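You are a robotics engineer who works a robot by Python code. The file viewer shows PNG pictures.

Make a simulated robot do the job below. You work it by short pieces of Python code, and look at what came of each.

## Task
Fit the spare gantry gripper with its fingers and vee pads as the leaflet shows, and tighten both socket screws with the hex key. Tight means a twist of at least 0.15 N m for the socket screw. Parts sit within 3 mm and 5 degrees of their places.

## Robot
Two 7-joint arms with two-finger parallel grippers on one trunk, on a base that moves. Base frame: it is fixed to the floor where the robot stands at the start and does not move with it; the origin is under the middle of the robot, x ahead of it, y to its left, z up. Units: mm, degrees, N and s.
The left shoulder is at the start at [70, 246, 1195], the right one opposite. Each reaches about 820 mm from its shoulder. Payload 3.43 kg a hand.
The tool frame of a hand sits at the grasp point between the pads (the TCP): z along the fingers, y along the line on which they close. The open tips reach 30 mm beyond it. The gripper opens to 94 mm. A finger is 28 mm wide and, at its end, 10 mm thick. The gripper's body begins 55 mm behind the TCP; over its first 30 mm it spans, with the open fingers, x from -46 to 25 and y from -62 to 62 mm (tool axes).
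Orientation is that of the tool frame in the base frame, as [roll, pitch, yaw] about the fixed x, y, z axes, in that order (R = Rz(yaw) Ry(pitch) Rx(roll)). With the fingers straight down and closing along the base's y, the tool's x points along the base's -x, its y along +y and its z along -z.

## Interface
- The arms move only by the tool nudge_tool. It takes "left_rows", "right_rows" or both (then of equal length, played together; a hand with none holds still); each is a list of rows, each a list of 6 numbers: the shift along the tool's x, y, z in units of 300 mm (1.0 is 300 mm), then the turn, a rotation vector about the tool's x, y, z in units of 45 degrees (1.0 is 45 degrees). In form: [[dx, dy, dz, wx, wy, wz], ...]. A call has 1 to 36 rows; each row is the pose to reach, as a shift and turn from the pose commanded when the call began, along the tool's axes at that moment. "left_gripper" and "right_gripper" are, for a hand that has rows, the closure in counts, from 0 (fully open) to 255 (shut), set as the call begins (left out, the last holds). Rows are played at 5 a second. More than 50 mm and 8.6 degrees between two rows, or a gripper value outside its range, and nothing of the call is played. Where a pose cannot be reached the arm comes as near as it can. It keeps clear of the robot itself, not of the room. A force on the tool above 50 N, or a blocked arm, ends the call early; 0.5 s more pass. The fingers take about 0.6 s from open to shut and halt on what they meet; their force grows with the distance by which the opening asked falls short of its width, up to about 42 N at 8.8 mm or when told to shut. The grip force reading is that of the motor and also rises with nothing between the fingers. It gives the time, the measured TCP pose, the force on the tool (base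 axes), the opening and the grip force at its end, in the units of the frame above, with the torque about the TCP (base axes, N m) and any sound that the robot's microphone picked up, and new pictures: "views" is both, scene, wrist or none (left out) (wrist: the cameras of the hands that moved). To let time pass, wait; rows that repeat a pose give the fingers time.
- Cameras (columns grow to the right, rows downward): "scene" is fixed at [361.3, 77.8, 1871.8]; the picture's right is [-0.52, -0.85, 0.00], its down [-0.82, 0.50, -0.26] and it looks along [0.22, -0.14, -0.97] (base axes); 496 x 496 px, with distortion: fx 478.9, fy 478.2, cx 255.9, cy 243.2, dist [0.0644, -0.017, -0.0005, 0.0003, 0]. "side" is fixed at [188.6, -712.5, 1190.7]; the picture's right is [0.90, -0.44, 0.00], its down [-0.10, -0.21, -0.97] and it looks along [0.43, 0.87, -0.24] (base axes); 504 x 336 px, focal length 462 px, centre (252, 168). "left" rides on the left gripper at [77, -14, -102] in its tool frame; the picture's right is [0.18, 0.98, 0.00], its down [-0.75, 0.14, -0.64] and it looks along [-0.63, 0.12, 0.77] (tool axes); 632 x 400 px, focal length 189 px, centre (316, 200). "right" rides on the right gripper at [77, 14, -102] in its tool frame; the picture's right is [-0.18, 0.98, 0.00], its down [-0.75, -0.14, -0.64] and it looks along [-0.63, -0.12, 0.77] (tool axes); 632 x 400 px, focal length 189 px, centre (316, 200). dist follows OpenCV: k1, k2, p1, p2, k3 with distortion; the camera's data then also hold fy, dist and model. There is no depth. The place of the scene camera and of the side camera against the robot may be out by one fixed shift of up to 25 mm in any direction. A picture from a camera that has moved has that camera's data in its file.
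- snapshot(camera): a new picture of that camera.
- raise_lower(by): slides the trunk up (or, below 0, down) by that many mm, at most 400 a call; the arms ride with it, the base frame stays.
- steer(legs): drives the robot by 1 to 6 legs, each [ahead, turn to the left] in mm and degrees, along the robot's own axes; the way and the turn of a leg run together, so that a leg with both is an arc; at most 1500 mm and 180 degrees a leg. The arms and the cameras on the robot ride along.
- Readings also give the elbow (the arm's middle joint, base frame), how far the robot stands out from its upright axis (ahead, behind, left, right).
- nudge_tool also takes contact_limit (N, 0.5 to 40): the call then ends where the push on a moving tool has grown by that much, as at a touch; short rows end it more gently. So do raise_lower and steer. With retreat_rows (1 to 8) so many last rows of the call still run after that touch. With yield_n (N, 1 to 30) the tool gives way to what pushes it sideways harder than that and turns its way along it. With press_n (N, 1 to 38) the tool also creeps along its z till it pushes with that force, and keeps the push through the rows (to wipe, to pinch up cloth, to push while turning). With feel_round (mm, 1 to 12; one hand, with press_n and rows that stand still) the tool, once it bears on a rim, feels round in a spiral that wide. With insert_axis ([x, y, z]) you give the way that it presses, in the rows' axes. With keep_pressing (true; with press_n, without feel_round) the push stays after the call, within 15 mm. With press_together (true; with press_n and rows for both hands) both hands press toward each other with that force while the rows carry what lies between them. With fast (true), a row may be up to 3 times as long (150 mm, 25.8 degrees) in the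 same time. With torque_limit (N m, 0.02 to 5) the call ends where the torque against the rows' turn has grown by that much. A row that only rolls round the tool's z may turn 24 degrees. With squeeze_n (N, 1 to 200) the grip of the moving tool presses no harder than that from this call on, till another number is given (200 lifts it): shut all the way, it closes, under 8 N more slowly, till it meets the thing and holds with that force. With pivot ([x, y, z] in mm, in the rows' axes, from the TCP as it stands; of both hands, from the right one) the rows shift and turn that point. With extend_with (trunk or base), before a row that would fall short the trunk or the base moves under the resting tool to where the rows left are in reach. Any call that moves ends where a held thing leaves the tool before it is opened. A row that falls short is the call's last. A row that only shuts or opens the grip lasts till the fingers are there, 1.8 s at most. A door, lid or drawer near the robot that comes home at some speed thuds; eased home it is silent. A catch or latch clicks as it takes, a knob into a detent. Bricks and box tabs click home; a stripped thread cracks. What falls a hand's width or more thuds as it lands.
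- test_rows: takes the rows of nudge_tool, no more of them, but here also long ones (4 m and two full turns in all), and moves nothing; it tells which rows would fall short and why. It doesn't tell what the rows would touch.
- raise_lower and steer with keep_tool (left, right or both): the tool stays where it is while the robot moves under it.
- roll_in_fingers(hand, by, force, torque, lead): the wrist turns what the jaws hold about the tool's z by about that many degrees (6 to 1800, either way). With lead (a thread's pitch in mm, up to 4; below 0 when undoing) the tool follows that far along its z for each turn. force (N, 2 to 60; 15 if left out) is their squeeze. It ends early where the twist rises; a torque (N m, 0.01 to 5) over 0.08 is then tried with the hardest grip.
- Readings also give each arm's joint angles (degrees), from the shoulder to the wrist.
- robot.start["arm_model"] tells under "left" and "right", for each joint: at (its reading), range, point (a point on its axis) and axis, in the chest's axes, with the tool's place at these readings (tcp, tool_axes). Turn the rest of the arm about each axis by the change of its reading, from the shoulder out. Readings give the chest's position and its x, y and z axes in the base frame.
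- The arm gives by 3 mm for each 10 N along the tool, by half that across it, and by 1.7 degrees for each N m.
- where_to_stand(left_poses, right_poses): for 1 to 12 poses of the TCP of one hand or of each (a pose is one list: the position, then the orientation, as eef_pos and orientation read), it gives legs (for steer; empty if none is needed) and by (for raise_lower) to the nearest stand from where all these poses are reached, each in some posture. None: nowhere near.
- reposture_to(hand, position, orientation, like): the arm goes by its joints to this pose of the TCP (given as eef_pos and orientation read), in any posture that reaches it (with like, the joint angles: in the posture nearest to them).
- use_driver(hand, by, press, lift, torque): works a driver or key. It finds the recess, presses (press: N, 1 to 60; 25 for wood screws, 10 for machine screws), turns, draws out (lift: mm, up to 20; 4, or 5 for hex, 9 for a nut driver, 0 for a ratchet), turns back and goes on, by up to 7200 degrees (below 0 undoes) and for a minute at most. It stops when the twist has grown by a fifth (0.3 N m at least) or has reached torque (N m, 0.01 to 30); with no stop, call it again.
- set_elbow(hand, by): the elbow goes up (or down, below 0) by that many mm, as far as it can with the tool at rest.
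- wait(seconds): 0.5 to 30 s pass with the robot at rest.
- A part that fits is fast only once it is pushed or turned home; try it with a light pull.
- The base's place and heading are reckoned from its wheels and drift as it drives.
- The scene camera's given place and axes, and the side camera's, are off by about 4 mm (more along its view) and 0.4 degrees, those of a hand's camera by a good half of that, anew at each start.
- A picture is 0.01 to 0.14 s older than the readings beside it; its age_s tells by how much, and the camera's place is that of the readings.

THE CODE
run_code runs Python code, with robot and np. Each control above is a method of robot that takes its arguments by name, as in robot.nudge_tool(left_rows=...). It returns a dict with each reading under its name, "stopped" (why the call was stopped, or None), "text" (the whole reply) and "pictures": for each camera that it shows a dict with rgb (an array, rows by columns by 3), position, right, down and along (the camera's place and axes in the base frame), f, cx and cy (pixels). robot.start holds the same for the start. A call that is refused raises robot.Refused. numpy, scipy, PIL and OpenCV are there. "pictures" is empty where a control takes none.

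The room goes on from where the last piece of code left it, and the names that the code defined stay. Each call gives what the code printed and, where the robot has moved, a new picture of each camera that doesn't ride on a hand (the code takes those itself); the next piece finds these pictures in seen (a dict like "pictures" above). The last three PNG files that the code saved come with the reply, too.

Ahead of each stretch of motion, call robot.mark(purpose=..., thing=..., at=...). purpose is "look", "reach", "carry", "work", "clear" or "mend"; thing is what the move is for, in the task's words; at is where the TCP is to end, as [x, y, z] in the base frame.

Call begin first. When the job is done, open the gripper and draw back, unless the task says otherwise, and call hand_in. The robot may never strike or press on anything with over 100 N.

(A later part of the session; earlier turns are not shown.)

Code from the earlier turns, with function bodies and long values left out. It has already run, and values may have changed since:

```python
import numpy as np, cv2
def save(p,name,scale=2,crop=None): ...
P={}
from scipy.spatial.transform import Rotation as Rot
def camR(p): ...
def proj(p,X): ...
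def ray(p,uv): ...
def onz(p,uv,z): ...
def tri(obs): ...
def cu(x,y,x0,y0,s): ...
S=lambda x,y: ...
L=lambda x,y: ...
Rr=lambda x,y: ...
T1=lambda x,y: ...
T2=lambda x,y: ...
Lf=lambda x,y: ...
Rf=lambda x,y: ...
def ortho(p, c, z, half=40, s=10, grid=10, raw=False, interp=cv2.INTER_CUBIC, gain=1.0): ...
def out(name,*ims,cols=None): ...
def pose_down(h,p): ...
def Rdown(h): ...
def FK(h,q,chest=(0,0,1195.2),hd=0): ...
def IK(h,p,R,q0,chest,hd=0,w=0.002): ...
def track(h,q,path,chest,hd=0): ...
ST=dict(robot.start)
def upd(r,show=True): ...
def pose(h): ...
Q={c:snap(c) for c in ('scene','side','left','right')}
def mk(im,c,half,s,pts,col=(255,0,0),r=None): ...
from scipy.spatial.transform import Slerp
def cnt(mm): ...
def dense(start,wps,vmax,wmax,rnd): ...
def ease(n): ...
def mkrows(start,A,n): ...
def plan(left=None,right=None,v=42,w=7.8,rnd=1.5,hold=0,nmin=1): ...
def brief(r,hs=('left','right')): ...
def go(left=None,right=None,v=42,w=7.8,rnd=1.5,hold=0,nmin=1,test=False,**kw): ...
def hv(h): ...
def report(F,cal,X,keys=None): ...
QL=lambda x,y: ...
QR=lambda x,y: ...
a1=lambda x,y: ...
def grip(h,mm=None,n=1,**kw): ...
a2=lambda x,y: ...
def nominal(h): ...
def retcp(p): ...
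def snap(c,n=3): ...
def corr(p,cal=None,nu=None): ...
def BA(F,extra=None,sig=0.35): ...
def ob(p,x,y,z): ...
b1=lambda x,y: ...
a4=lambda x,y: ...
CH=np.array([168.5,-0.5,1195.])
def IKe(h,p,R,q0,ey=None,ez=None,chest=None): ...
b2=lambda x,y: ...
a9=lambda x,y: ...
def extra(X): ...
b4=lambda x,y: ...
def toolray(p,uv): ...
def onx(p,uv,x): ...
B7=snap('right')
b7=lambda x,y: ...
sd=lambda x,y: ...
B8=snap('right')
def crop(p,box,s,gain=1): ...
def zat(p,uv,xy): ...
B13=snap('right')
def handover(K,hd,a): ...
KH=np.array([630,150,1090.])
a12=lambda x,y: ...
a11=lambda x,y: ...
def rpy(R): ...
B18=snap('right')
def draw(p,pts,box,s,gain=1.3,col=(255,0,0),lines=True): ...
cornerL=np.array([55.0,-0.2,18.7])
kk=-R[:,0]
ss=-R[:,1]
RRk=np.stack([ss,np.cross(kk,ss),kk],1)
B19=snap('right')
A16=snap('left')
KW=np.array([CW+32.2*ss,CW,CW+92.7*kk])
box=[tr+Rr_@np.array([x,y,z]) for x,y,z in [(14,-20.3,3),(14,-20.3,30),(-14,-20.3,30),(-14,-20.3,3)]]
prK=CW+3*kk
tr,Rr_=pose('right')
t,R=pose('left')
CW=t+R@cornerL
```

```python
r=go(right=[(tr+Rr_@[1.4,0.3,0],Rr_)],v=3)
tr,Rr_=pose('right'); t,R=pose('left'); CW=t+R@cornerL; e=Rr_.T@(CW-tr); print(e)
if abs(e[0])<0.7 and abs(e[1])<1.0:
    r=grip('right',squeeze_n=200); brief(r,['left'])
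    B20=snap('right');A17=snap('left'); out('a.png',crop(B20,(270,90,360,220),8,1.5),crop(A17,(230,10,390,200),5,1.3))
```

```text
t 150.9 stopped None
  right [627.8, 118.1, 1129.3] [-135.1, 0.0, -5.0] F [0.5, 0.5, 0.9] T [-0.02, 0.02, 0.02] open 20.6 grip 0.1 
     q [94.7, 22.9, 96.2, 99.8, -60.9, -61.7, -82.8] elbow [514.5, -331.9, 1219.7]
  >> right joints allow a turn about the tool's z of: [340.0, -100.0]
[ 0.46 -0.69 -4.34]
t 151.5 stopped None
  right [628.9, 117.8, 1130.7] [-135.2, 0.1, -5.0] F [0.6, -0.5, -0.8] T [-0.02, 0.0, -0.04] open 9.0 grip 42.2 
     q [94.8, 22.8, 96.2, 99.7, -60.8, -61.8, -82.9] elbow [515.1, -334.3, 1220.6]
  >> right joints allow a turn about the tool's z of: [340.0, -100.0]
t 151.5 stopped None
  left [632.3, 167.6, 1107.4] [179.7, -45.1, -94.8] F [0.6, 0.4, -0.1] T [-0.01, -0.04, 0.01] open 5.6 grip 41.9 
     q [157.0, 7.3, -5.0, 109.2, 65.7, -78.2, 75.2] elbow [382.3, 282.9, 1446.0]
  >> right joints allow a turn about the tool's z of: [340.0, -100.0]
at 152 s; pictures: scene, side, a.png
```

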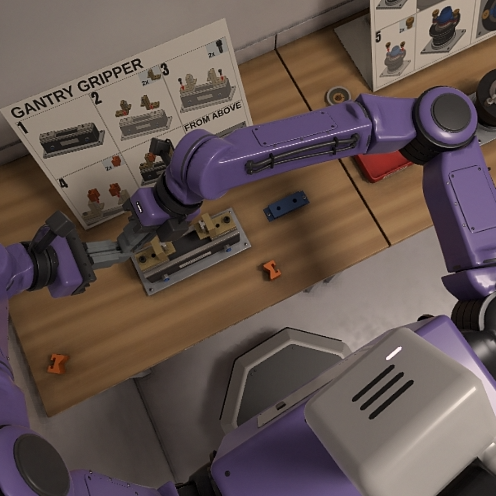

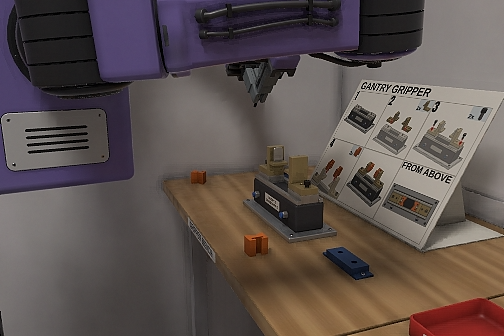

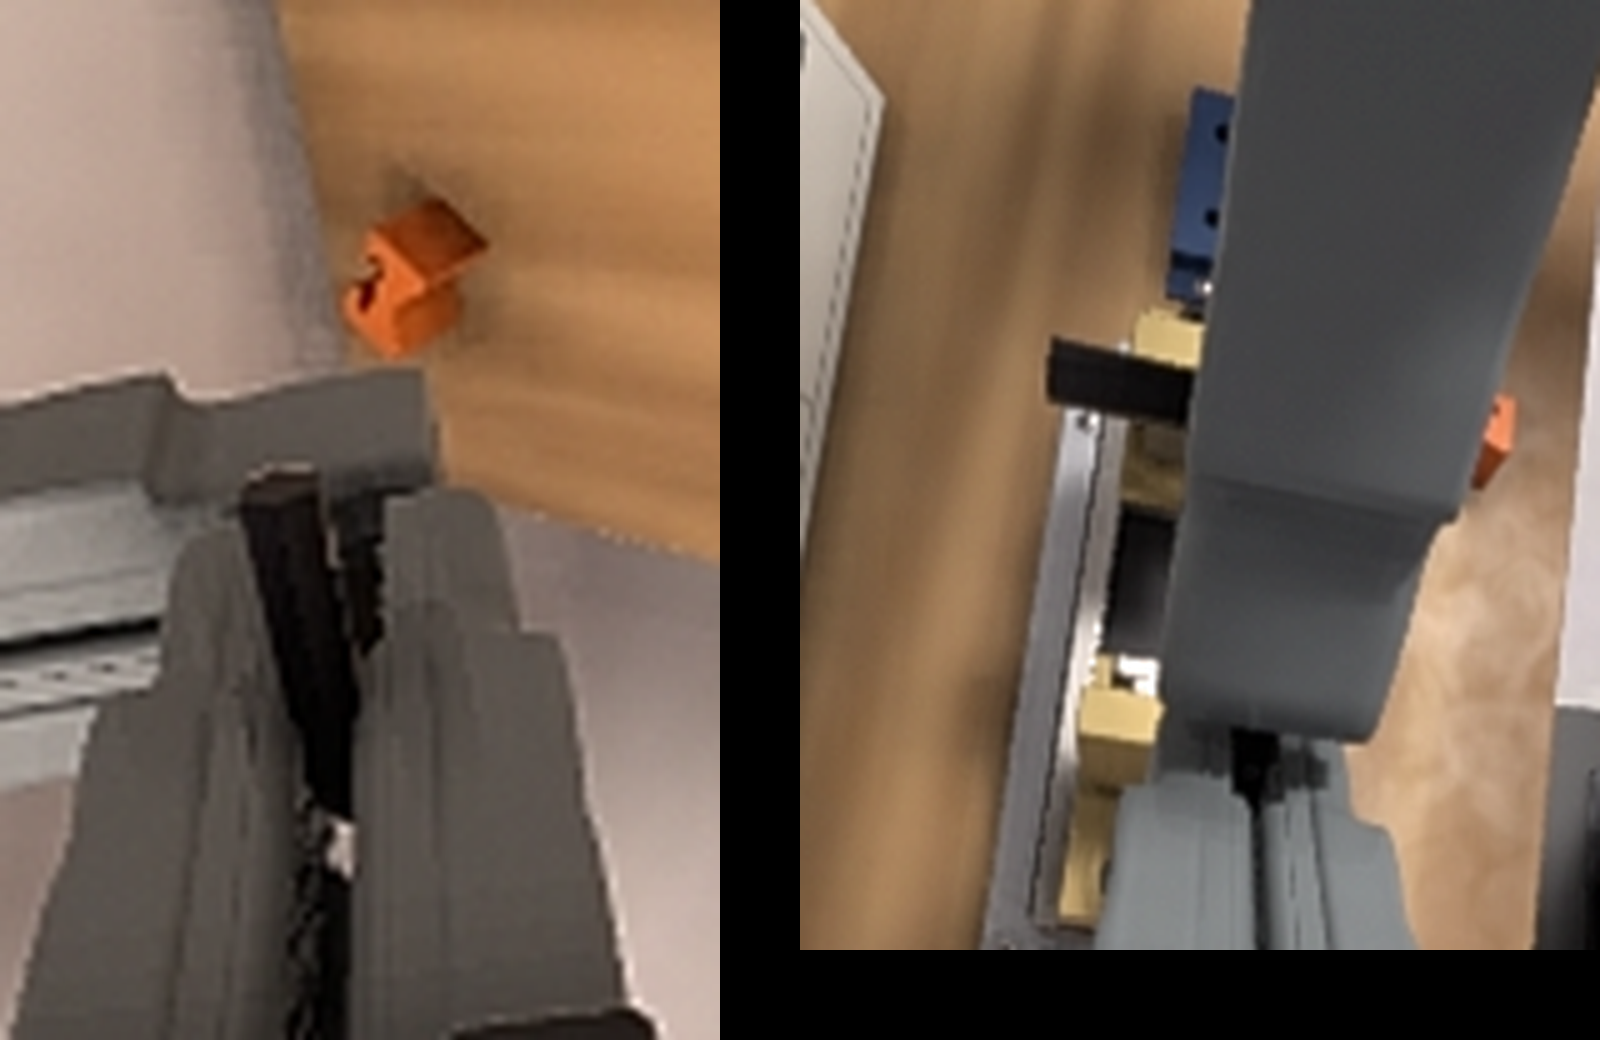

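```python
out('a.png',crop(Q['right'],(205,155,275,245),11,2.2),crop(Q['right'],(365,135,435,225),11,2.2))
out('b.png',crop(B7,(235,150,305,240),11,2.2),crop(B18,(235,100,335,160),9,1.8))
out('c.png',crop(P['side'],(205,0,315,105),9,1.8),crop(Q['side'],(340,0,460,105),8,1.8))
```

```text
at 152 s; pictures: a.png, b.png, c.png
```

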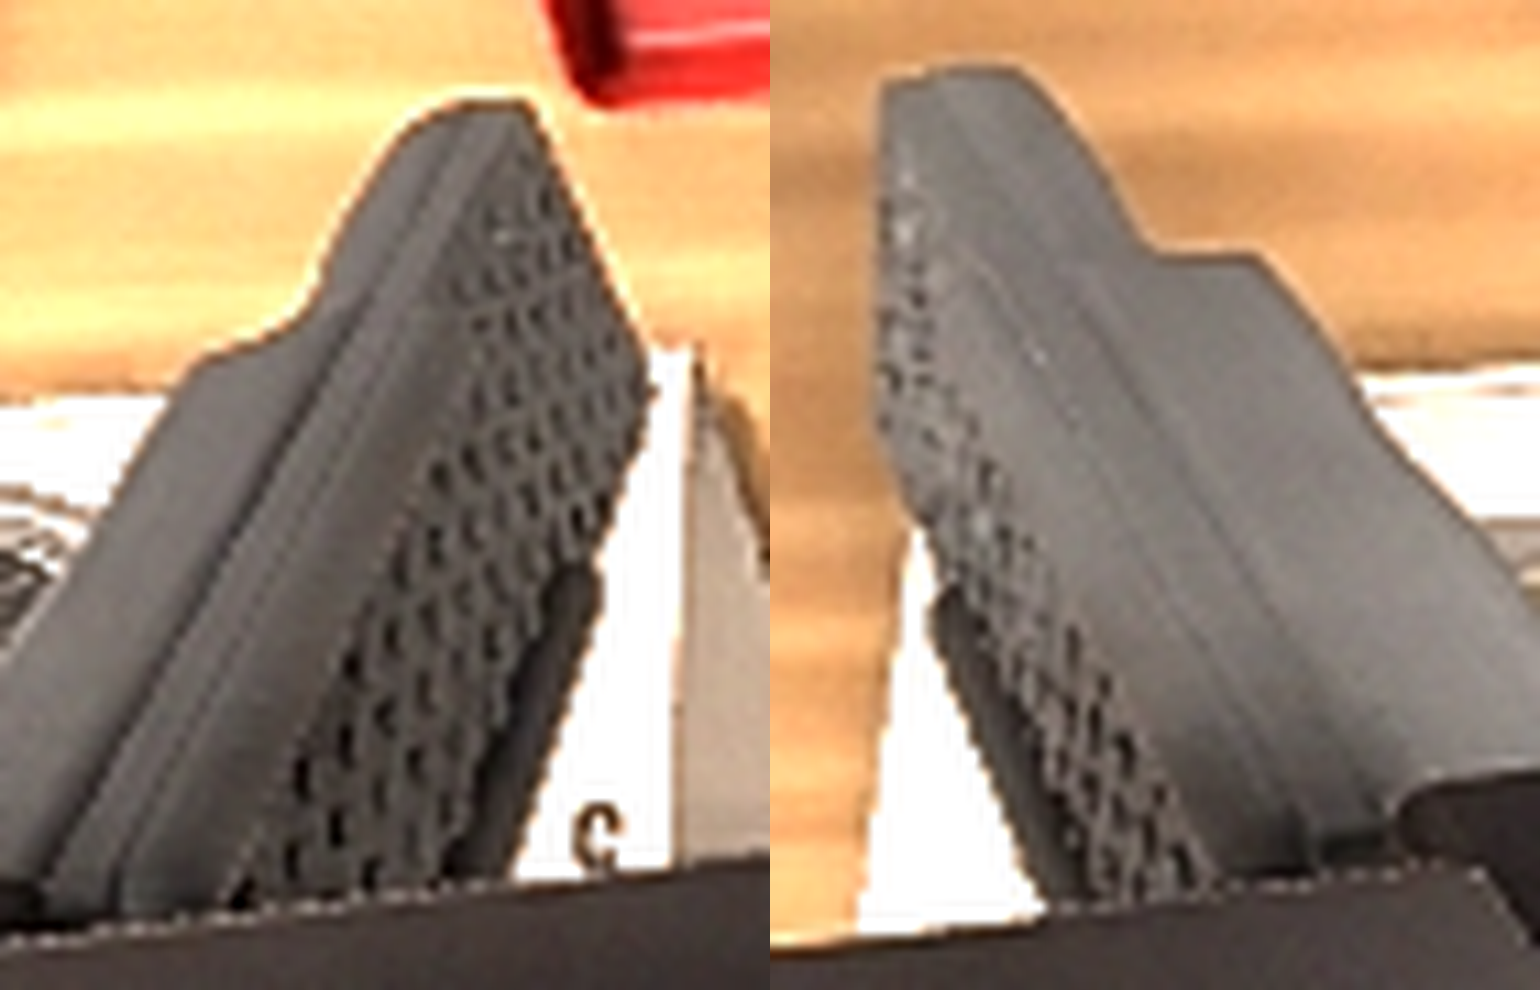

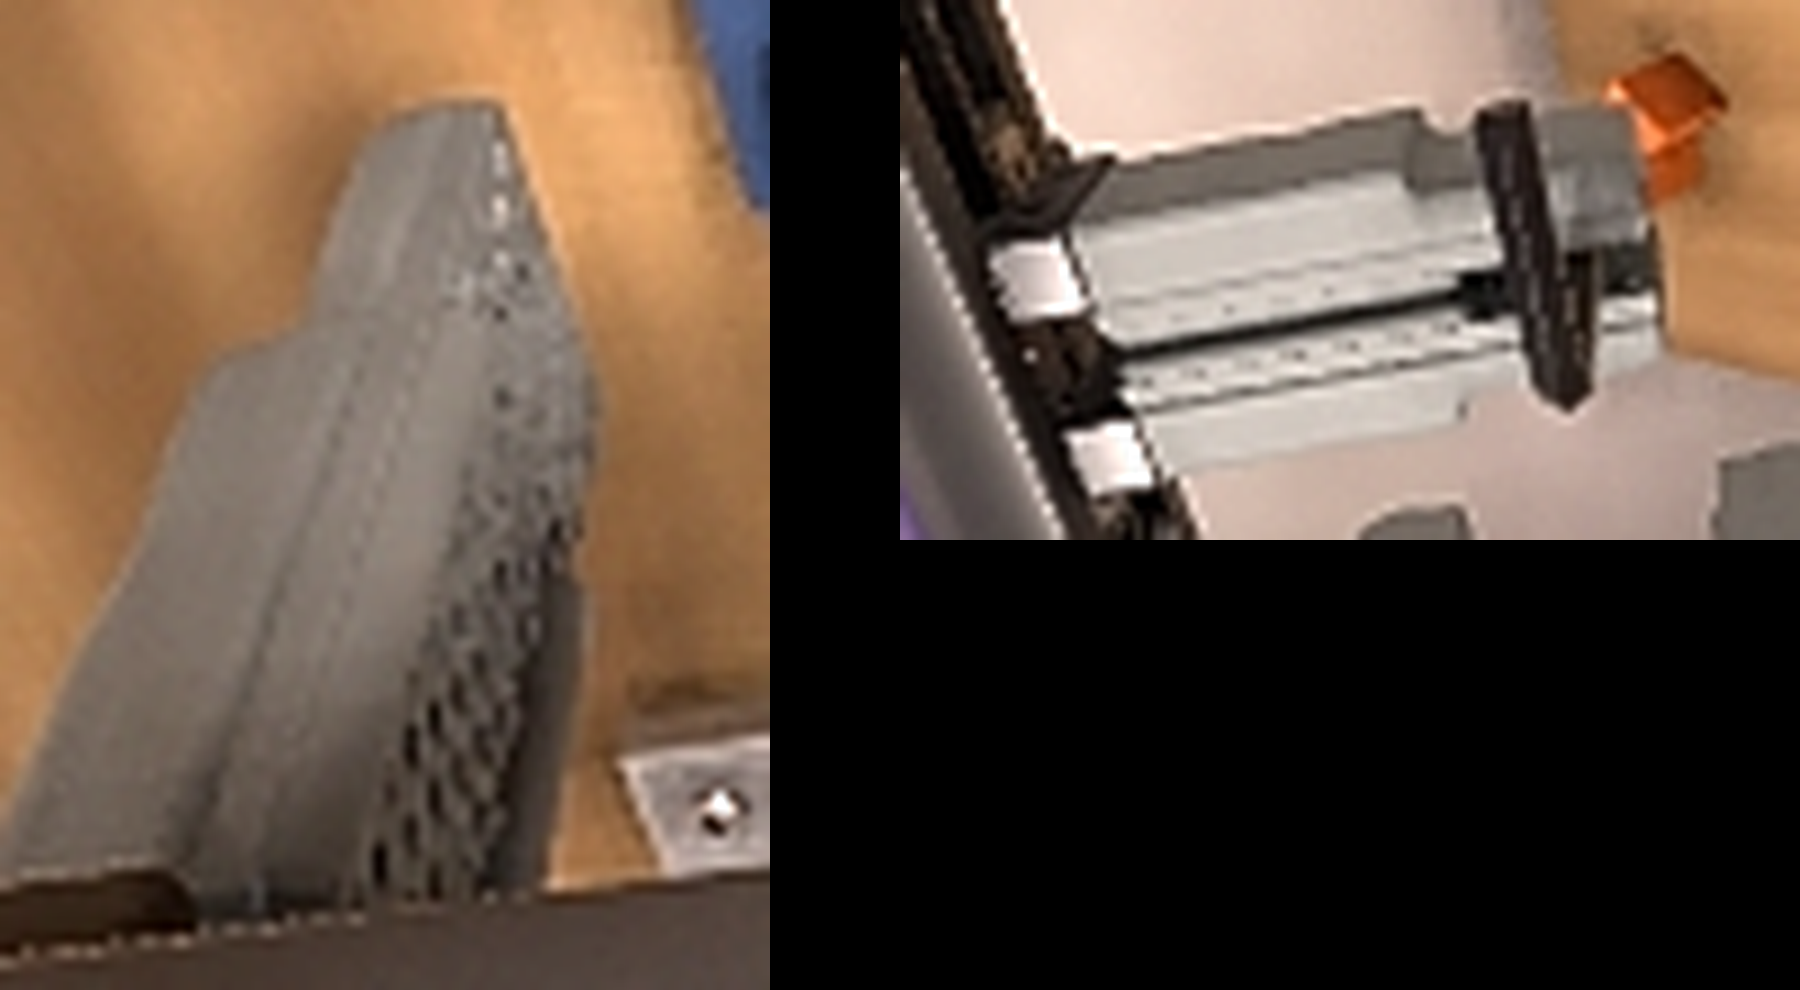

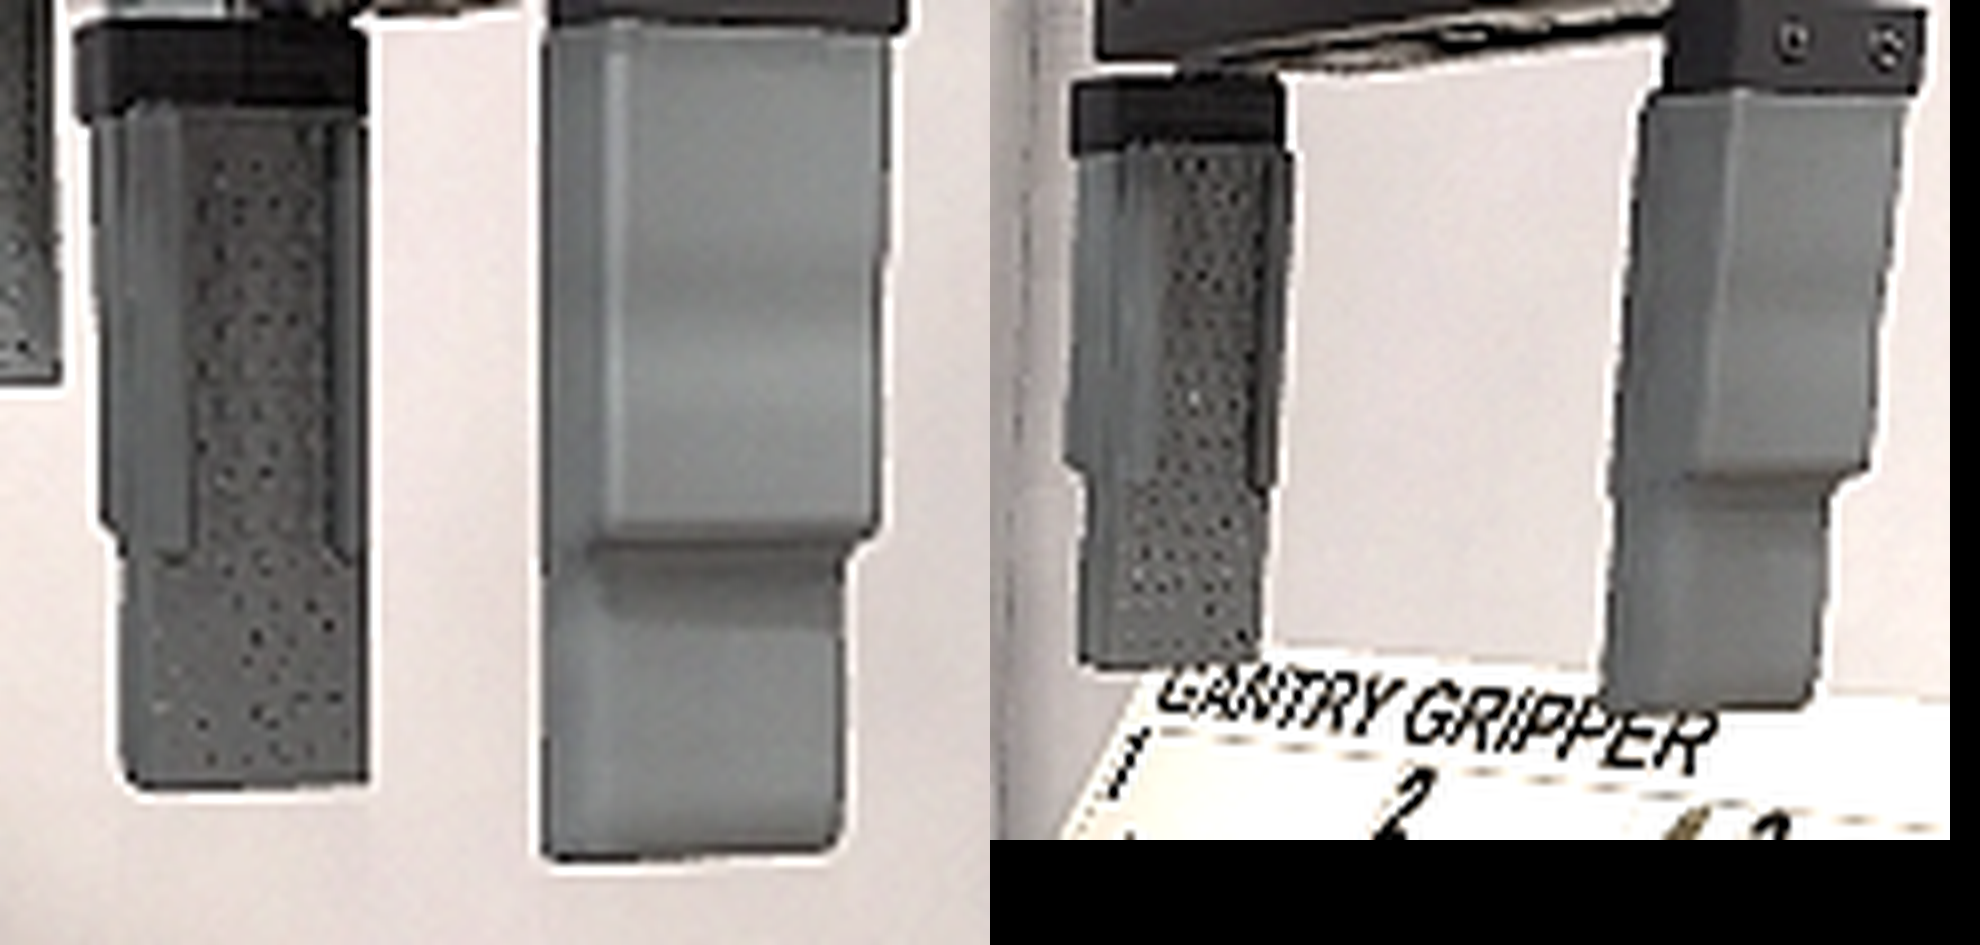

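```python
print('ridge end',onx(B8,cu(612,558,250,100,8),14),onx(B13,cu(1162-720,403,280,130,10),14),onx(B8,cu(632,548,250,100,8),14))
robot.mark(purpose='mend',thing='hex key',at=[628,106,1142])
r=grip('right',19)
tr,Rr_=pose('right'); t,R=pose('left'); CW=t+R@cornerL; print(Rr_.T@(CW-tr))
kk=-R[:,0]; ss=-R[:,1]; RRk=np.stack([ss,np.cross(kk,ss),kk],1)
r=go(right=[(CW-13*kk,RRk)],v=8)
tr,Rr_=pose('right'); t,R=pose('left'); CW=t+R@cornerL; print(Rr_.T@(CW-tr),Rr_.T@(-R[:,0]))
```

```text
ridge end [14.   10.37  4.63] [14.    8.85  4.4 ] [14.   12.06  5.68]
t 152.1 stopped None
  right [629.2, 117.9, 1130.5] [-135.2, 0.1, -5.0] F [0.2, 0.6, 0.3] T [0.0, 0.01, -0.01] open 19.2 grip 0.0 
     q [94.8, 22.8, 96.2, 99.6, -60.7, -61.8, -83.0] elbow [515.1, -334.3, 1220.6]
  >> right joints allow a turn about the tool's z of: [340.0, -100.0]
[-1.08  0.21 -3.4 ]
t 153.4 stopped None
  right [626.8, 106.3, 1141.9] [-134.9, 0.5, -5.1] F [0.1, -0.5, -0.6] T [0.01, 0.0, -0.01] open 19.2 grip 0.1 
     q [95.7, 24.9, 97.0, 101.1, -58.5, -62.8, -83.0] elbow [508.3, -343.8, 1222.9]
  >> right joints allow a turn about the tool's z of: [340.0, -100.0]
[ 0.47 -0.05 12.98] [0. 0. 1.]
at 153 s; pictures: scene, side
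```

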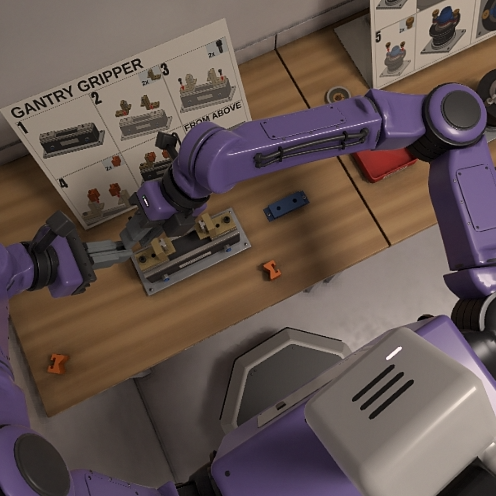

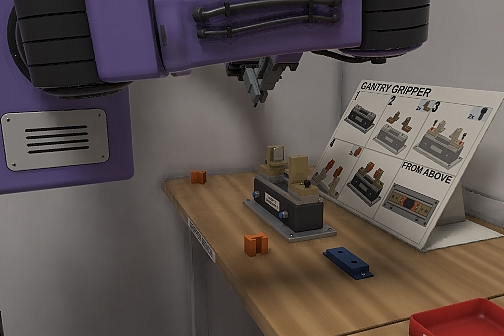

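```python
robot.mark(purpose='reach',thing='hex key',at=[627,106,1142])
r=grip('right'); brief(r,['left'])
tr,Rr_=pose('right'); t,R=pose('left'); CW=t+R@cornerL; print(Rr_.T@(CW-tr),Rr_.T@(-R[:,0]))
REL=(R.T@(tr-t),R.T@Rr_); HL=(t.copy(),R.copy()); HR=(tr.copy(),Rr_.copy())
B20=snap('right');A17=snap('left'); out('a.png',crop(B20,(270,90,360,220),8,1.5),crop(A17,(230,10,390,200),5,1.3))
```

```text
t 154.0 stopped None
  right [627.1, 105.9, 1142.3] [-134.9, 0.5, -5.0] F [-0.2, -0.9, 0.5] T [-0.01, 0.04, 0.0] open 5.2 grip 42.0 
     q [95.7, 25.0, 97.0, 101.0, -58.4, -62.8, -83.1] elbow [508.3, -343.8, 1222.9]
  >> right joints allow a turn about the tool's z of: [340.0, -100.0]
t 154.0 stopped None
  left [632.3, 167.5, 1107.1] [179.7, -45.1, -94.9] F [0.6, 0.1, -0.3] T [0.03, -0.01, 0.0] open 5.6 grip 41.6 
     q [157.0, 7.3, -5.0, 109.2, 65.7, -78.2, 75.2] elbow [375.3, 284.5, 1448.0]
  >> right joints allow a turn about the tool's z of: [340.0, -100.0]
[ 0.09 -0.19 13.57] [0. 0. 1.]
at 154 s; pictures: scene, side, a.png
```

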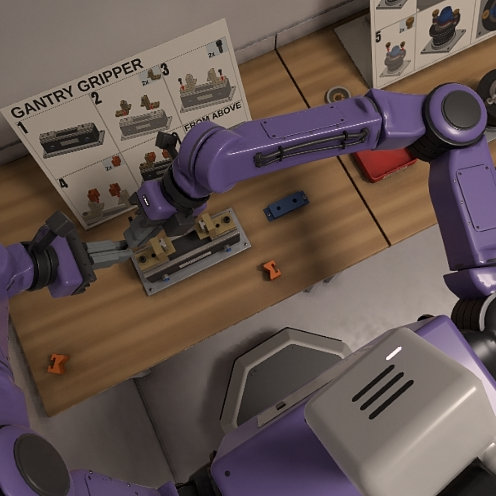

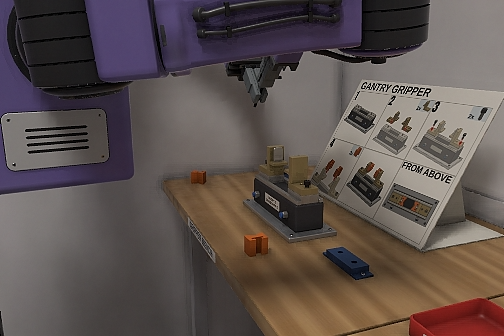

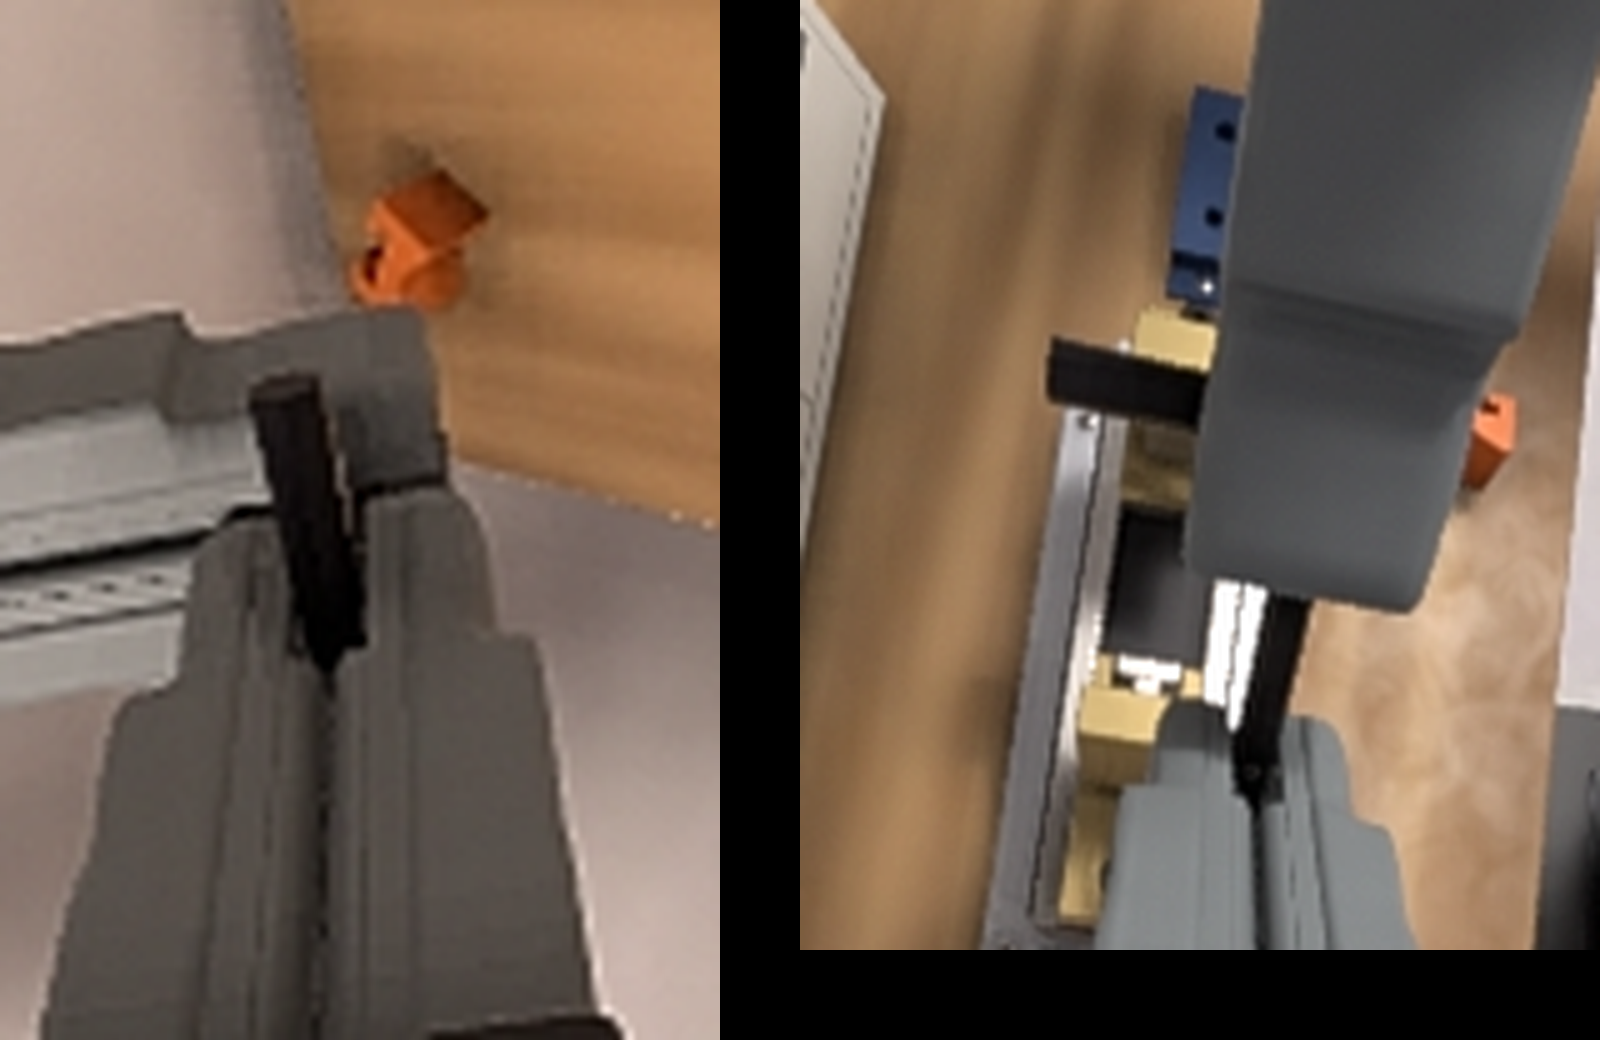

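```python
t,R=pose('left'); tr,Rr_=pose('right')
RW=handover(KH,85,20)[0][1]; pW=np.array([585,290,1125.])
wl=[(t-35*R[:,2],R),(pW,RW)]
track('left',np.array(ST['left_joint angles']),wl,CH)
keytipR=np.array([0.1,0,106.3])
print(tr+Rr_@keytipR)
```

```text
left [ 635.  192. 1132.] err 0.0 q [159.   9.  -7. 106.  64. -84.  79.] elbow [ 369.  295. 1451.]
left [ 585.  290. 1125.] err 0.0 q [168.  -4. -20. 116.  50. -78.  73.] elbow [ 325.  238. 1473.]
[ 633.11  180.96 1067.27]
at 154 s; pictures: none, as the robot has not moved
```

```python
robot.mark(purpose='clear',thing='hex key',at=[585,290,1112])
r=grip('left',24)
pW=np.array([585,290,1112.]); t,R=pose('left')
wl=[(t-35*R[:,2],R),(pW,RW)]
hD=355
scL=np.array([647.3,143.0,0])
wr=[(np.array([634,122,1130.]),Slerp([0,1],Rot.from_matrix([Rr_,Rdown(hD)]))(0.45).as_matrix()),(scL+[0,0,1080],Rdown(hD))]
go(left=wl,right=wr,test=True)
robot.mark(purpose='carry',thing='hex key to the left socket screw',at=[647,143,1064])
r=go(left=wl,right=wr,w=6.5); print(r['stands out'])
B21=snap('right');A18=snap('left');Sd=snap('side',6)
tr,Rr_=pose('right'); KW=np.array([tr+Rr_@[32.3,0,13.6],tr+Rr_@[0,0,13.6],tr+Rr_@keytipR,scL+[0,0,951.4]])
out('a.png',draw(B21,KW,(280,90,350,170),10,1.6),draw(Sd,KW,(235,100,305,180),10,1.5)); save(A18,'b.png',2)
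```

```text
t 154.6 stopped None
  left [630.9, 167.7, 1107.8] [179.6, -45.0, -94.8] F [-0.3, 0.4, 0.5] T [0.02, -0.02, 0.02] open 23.3 grip 0.0 
     q [157.1, 7.2, -5.0, 109.3, 65.7, -78.1, 75.1] elbow [378.8, 283.2, 1445.9]
  >> left joints allow a turn about the tool's z of: [310.0, -100.0]
8 every row is in reach
t 157.0 stopped None
  left [584.6, 291.0, 1111.6] [-179.9, -20.1, -94.8] F [0.6, 0.7, -0.9] T [0.0, 0.0, -0.01] open 23.3 grip 0.0 
     q [166.9, -3.7, -20.7, 116.8, 50.6, -75.8, 70.7] elbow [331.3, 236.8, 1470.2]
  right [646.4, 142.7, 1080.6] [-179.7, 0.0, -4.9] F [0.5, -0.2, -0.4] T [0.03, -0.03, -0.02] open 5.2 grip 41.7 
     q [108.3, -11.3, 79.5, 60.8, -34.4, -104.9, -72.4] elbow [502.5, -160.7, 1277.2]
  >> left joints allow a turn about the tool's z of: [250.0, -110.0]
  >> right joints allow a turn about the tool's z of: [130.0, -130.0]
[580.0, 272.0, 414.0, 310.0]
at 157 s; pictures: scene, side, a.png, b.png
```

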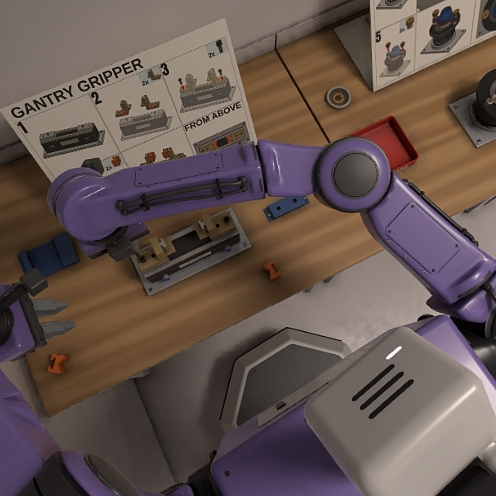

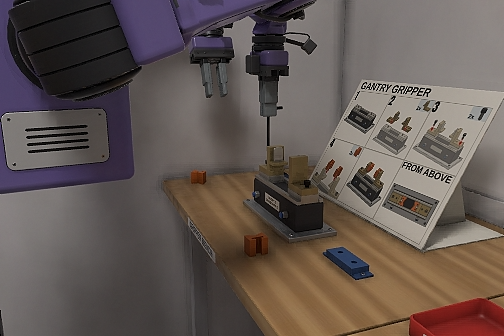

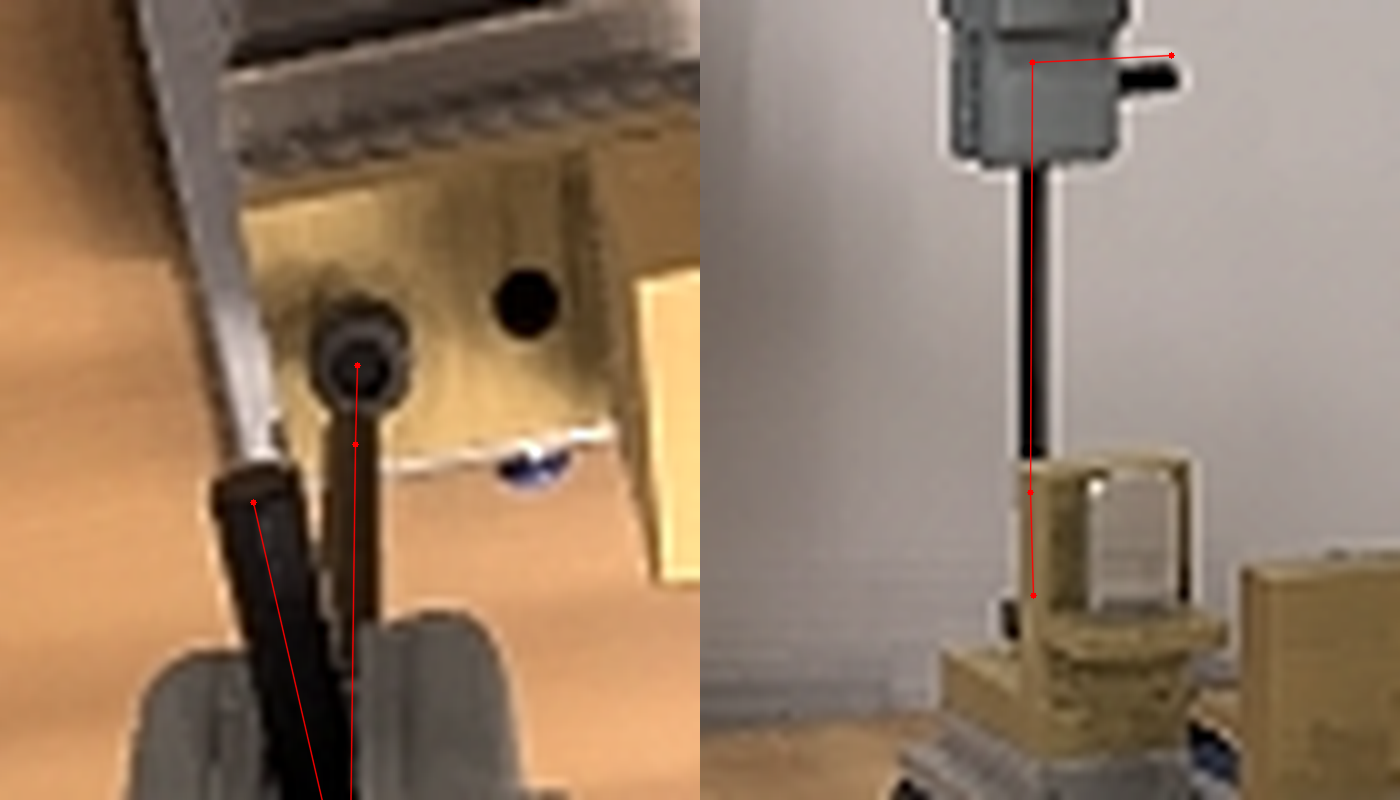

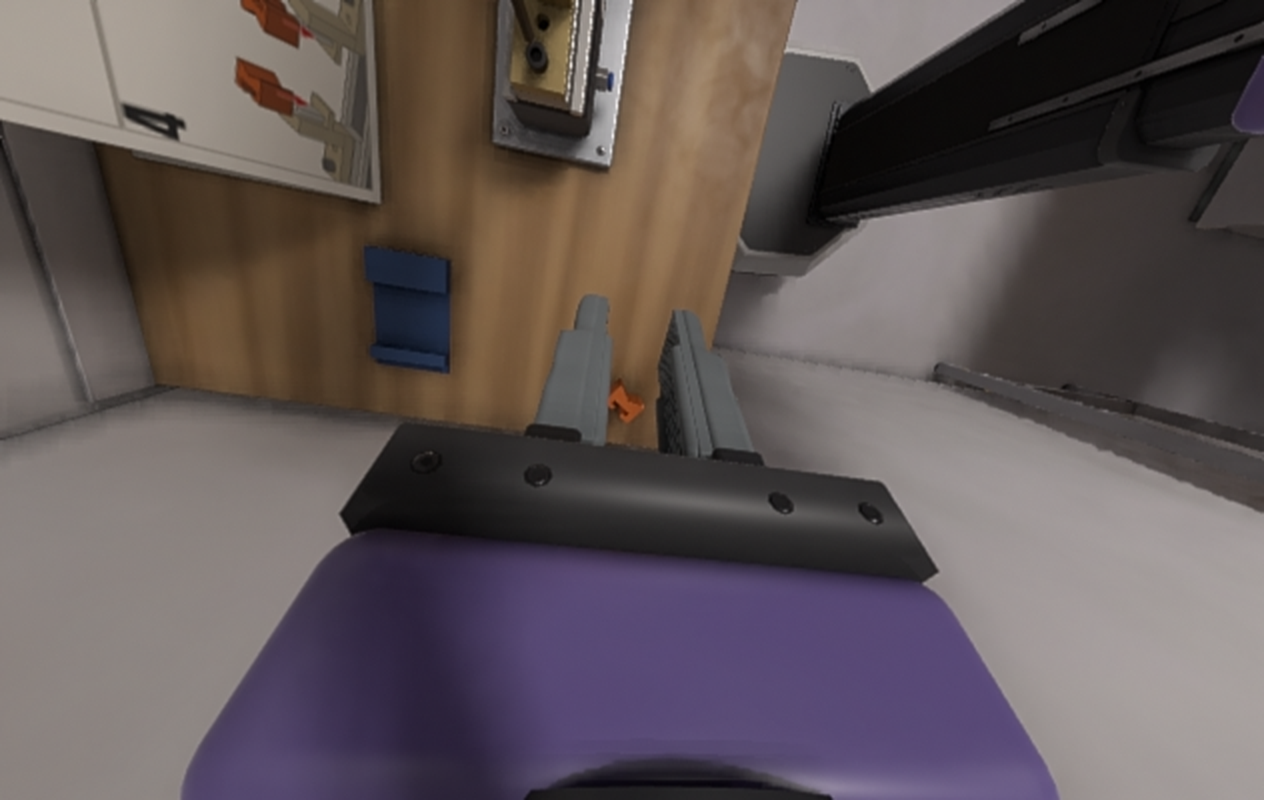

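```python
KW2=np.array([tr+Rr_@[0,0,60],tr+Rr_@keytipR,scL+[0,0,951.4]])
out('a.png',draw(A18,KW2,(245,0,295,50),18,2.2),draw(B21,KW2,(295,105,335,155),18,2.2))
```

```text
at 157 s; pictures: a.png
```

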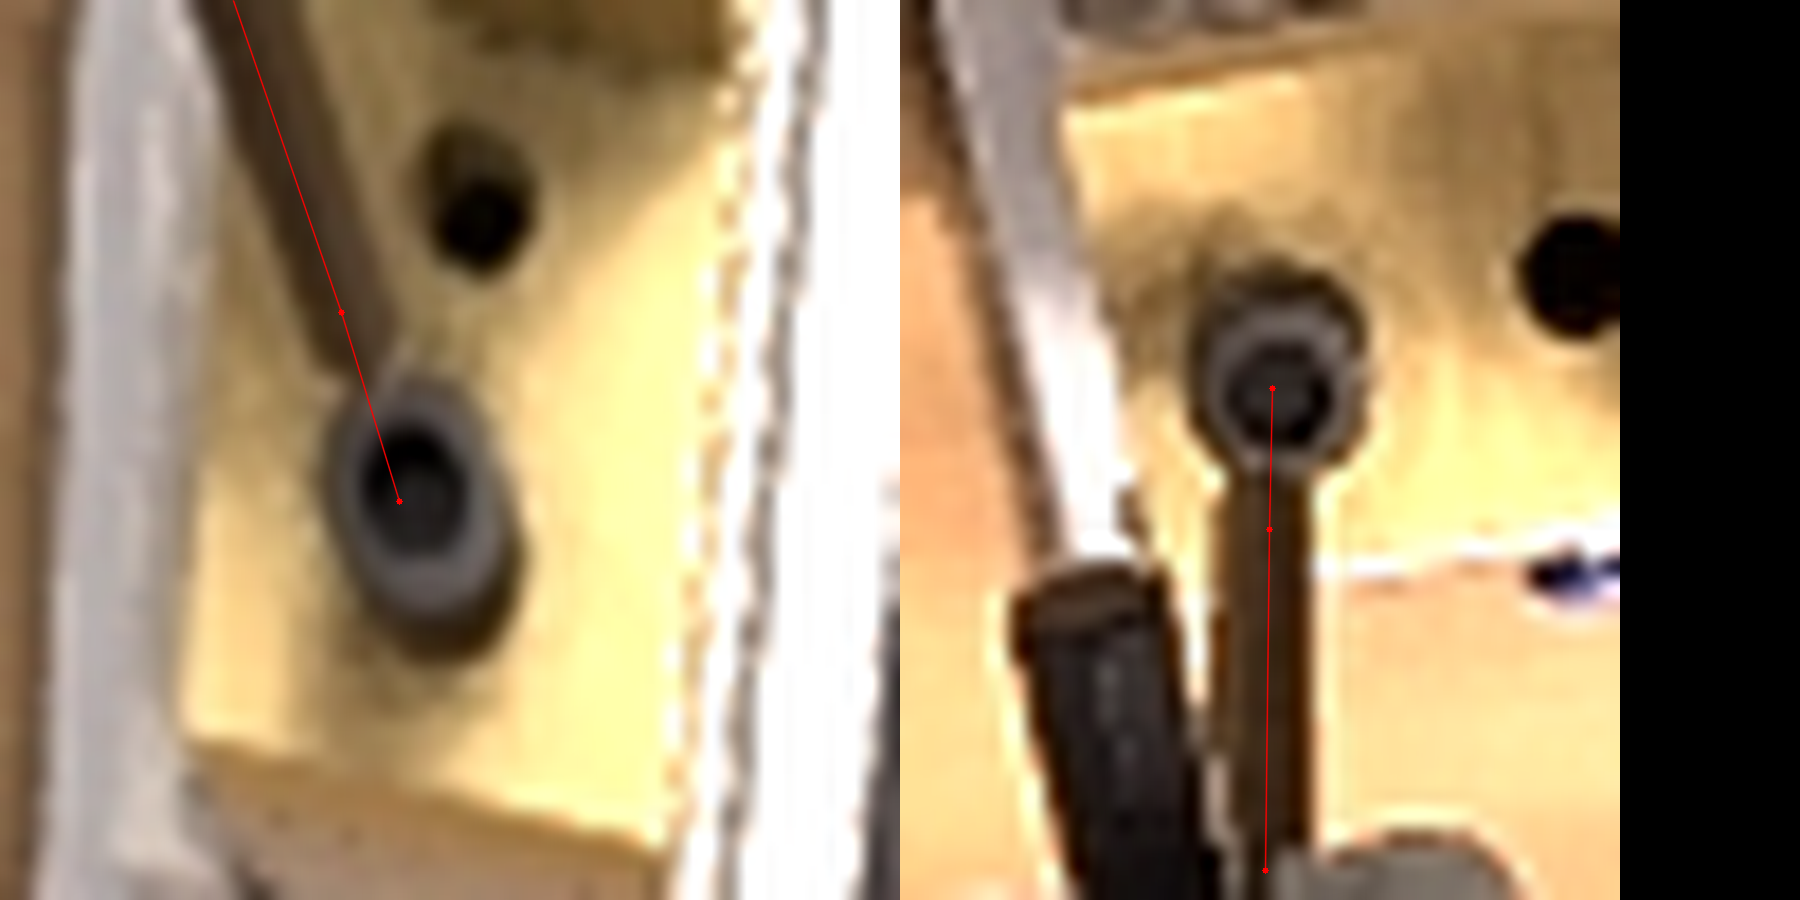

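```python
scL=np.array([646.9,142.3,0])
r=go(right=[(scL+[0,0,1064],Rdown(hD))],v=8)
tr,Rr_=pose('right'); tip=tr+Rr_@keytipR; print(tip)
if np.linalg.norm((tip-scL)[:2])<1.6:
    robot.mark(purpose='work',thing='left socket screw',at=[647,142,1050])
    r=upd(robot.use_driver(hand='right',by=2160,press=10,lift=5,torque=0.35),False); brief(r,['right'])
B22=snap('right');A19=snap('left');Sd=snap('side',6)
tr,Rr_=pose('right'); KW=np.array([tr+Rr_@[32.3,0,13.6],tr+Rr_@[0,0,13.6],tr+Rr_@keytipR]); print(KW)
out('a.png',draw(B22,KW,(280,90,350,170),10,1.6),draw(A19,KW,(245,0,295,50),16,2.2))
```

```text
t 158.3 stopped None
  right [645.9, 142.2, 1062.3] [-179.9, -0.4, -5.3] F [-0.2, -0.7, 0.3] T [0.02, 0.0, -0.02] open 5.2 grip 41.9 
     q [106.7, -11.1, 79.1, 61.7, -36.8, -103.4, -72.0] elbow [509.3, -161.9, 1267.0]
  >> right joints allow a turn about the tool's z of: [130.0, -130.0]
[646.76 142.31 956.  ]
t 221.1 stopped the bit has found no recess
  right [653.5, 144.0, 1059.0] [179.1, 1.3, 14.7] F [-0.7, -0.1, 1.3] T [-0.05, 0.03, -0.01] open 5.2 grip 42.1 
     q [113.5, -15.7, 67.4, 56.8, -24.3, -98.4, -100.0] elbow [489.3, -144.2, 1287.8]
  >> turned: 0.0
  >> stopped: the bit has found no recess
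[[ 684.49  151.91 1044.67]
 [ 653.26  143.72 1045.41]
 [ 651.69  141.8   952.74]]
at 221 s; pictures: scene, side, a.png
```

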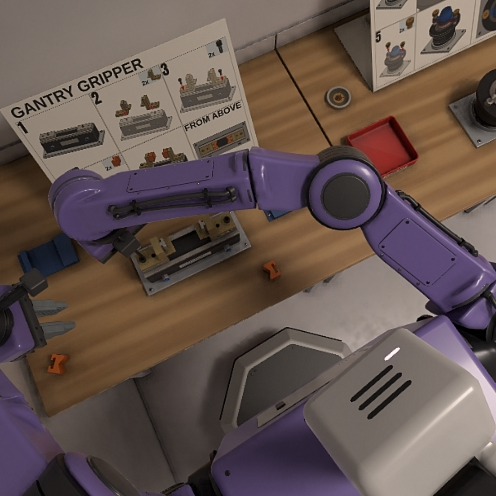

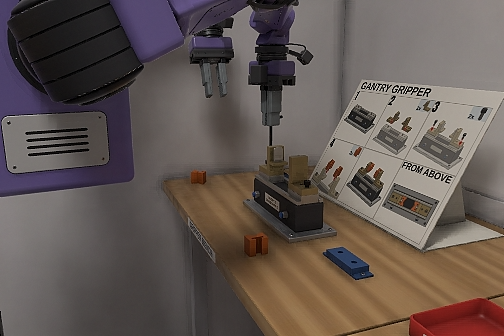

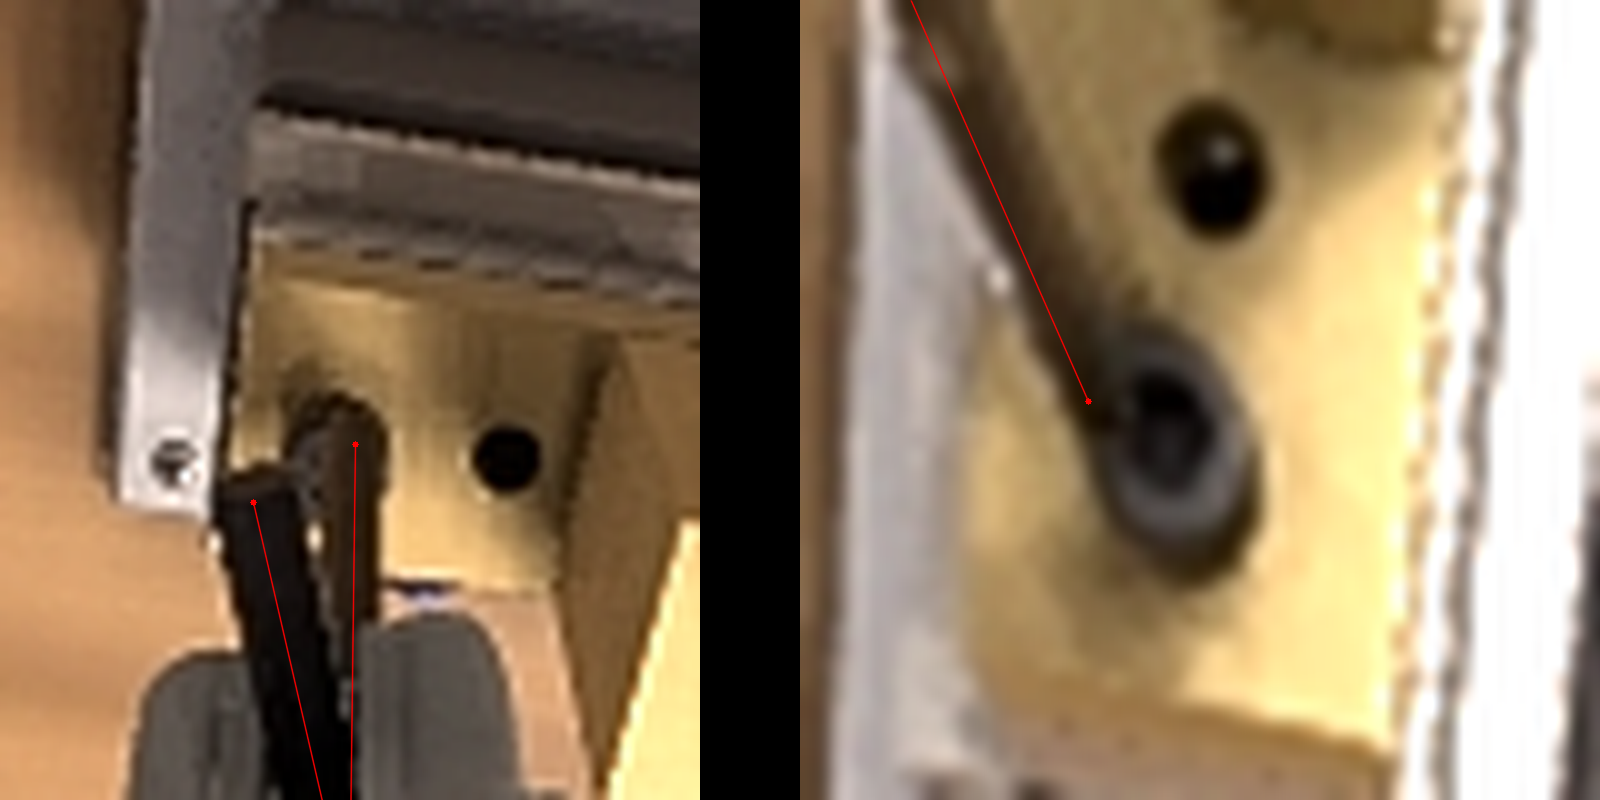

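```python
robot.mark(purpose='mend',thing='left socket screw',at=[647,142,1062])
hD=15
r=go(right=[(scL+[0,0,1063],Rdown(hD))],v=4)
B23=snap('right',6);A20=snap('left',6)
tr,Rr_=pose('right'); KW=np.array([tr+Rr_@[0,0,60],tr+Rr_@keytipR,tr+Rr_@[0,0,115]]); print(KW)
out('a.png',draw(A20,KW,(250,0,290,45),20,2.2),draw(B23,KW,(295,112,335,157),20,2.2))
```

```text
t 222.6 stopped None
  right [646.5, 141.0, 1062.9] [-179.9, -0.1, 15.3] F [-0.4, -0.6, 0.1] T [0.02, -0.01, -0.05] open 5.2 grip 42.2 
     q [115.0, -13.2, 68.0, 61.7, -26.2, -94.9, -100.1] elbow [493.1, -152.8, 1298.2]
  >> right joints allow a turn about the tool's z of: [70.0, -110.0]
[[ 646.57  141.13 1002.9 ]
 [ 646.73  141.25  956.6 ]
 [ 646.64  141.25  947.9 ]]
at 223 s; pictures: scene, side, a.png
```

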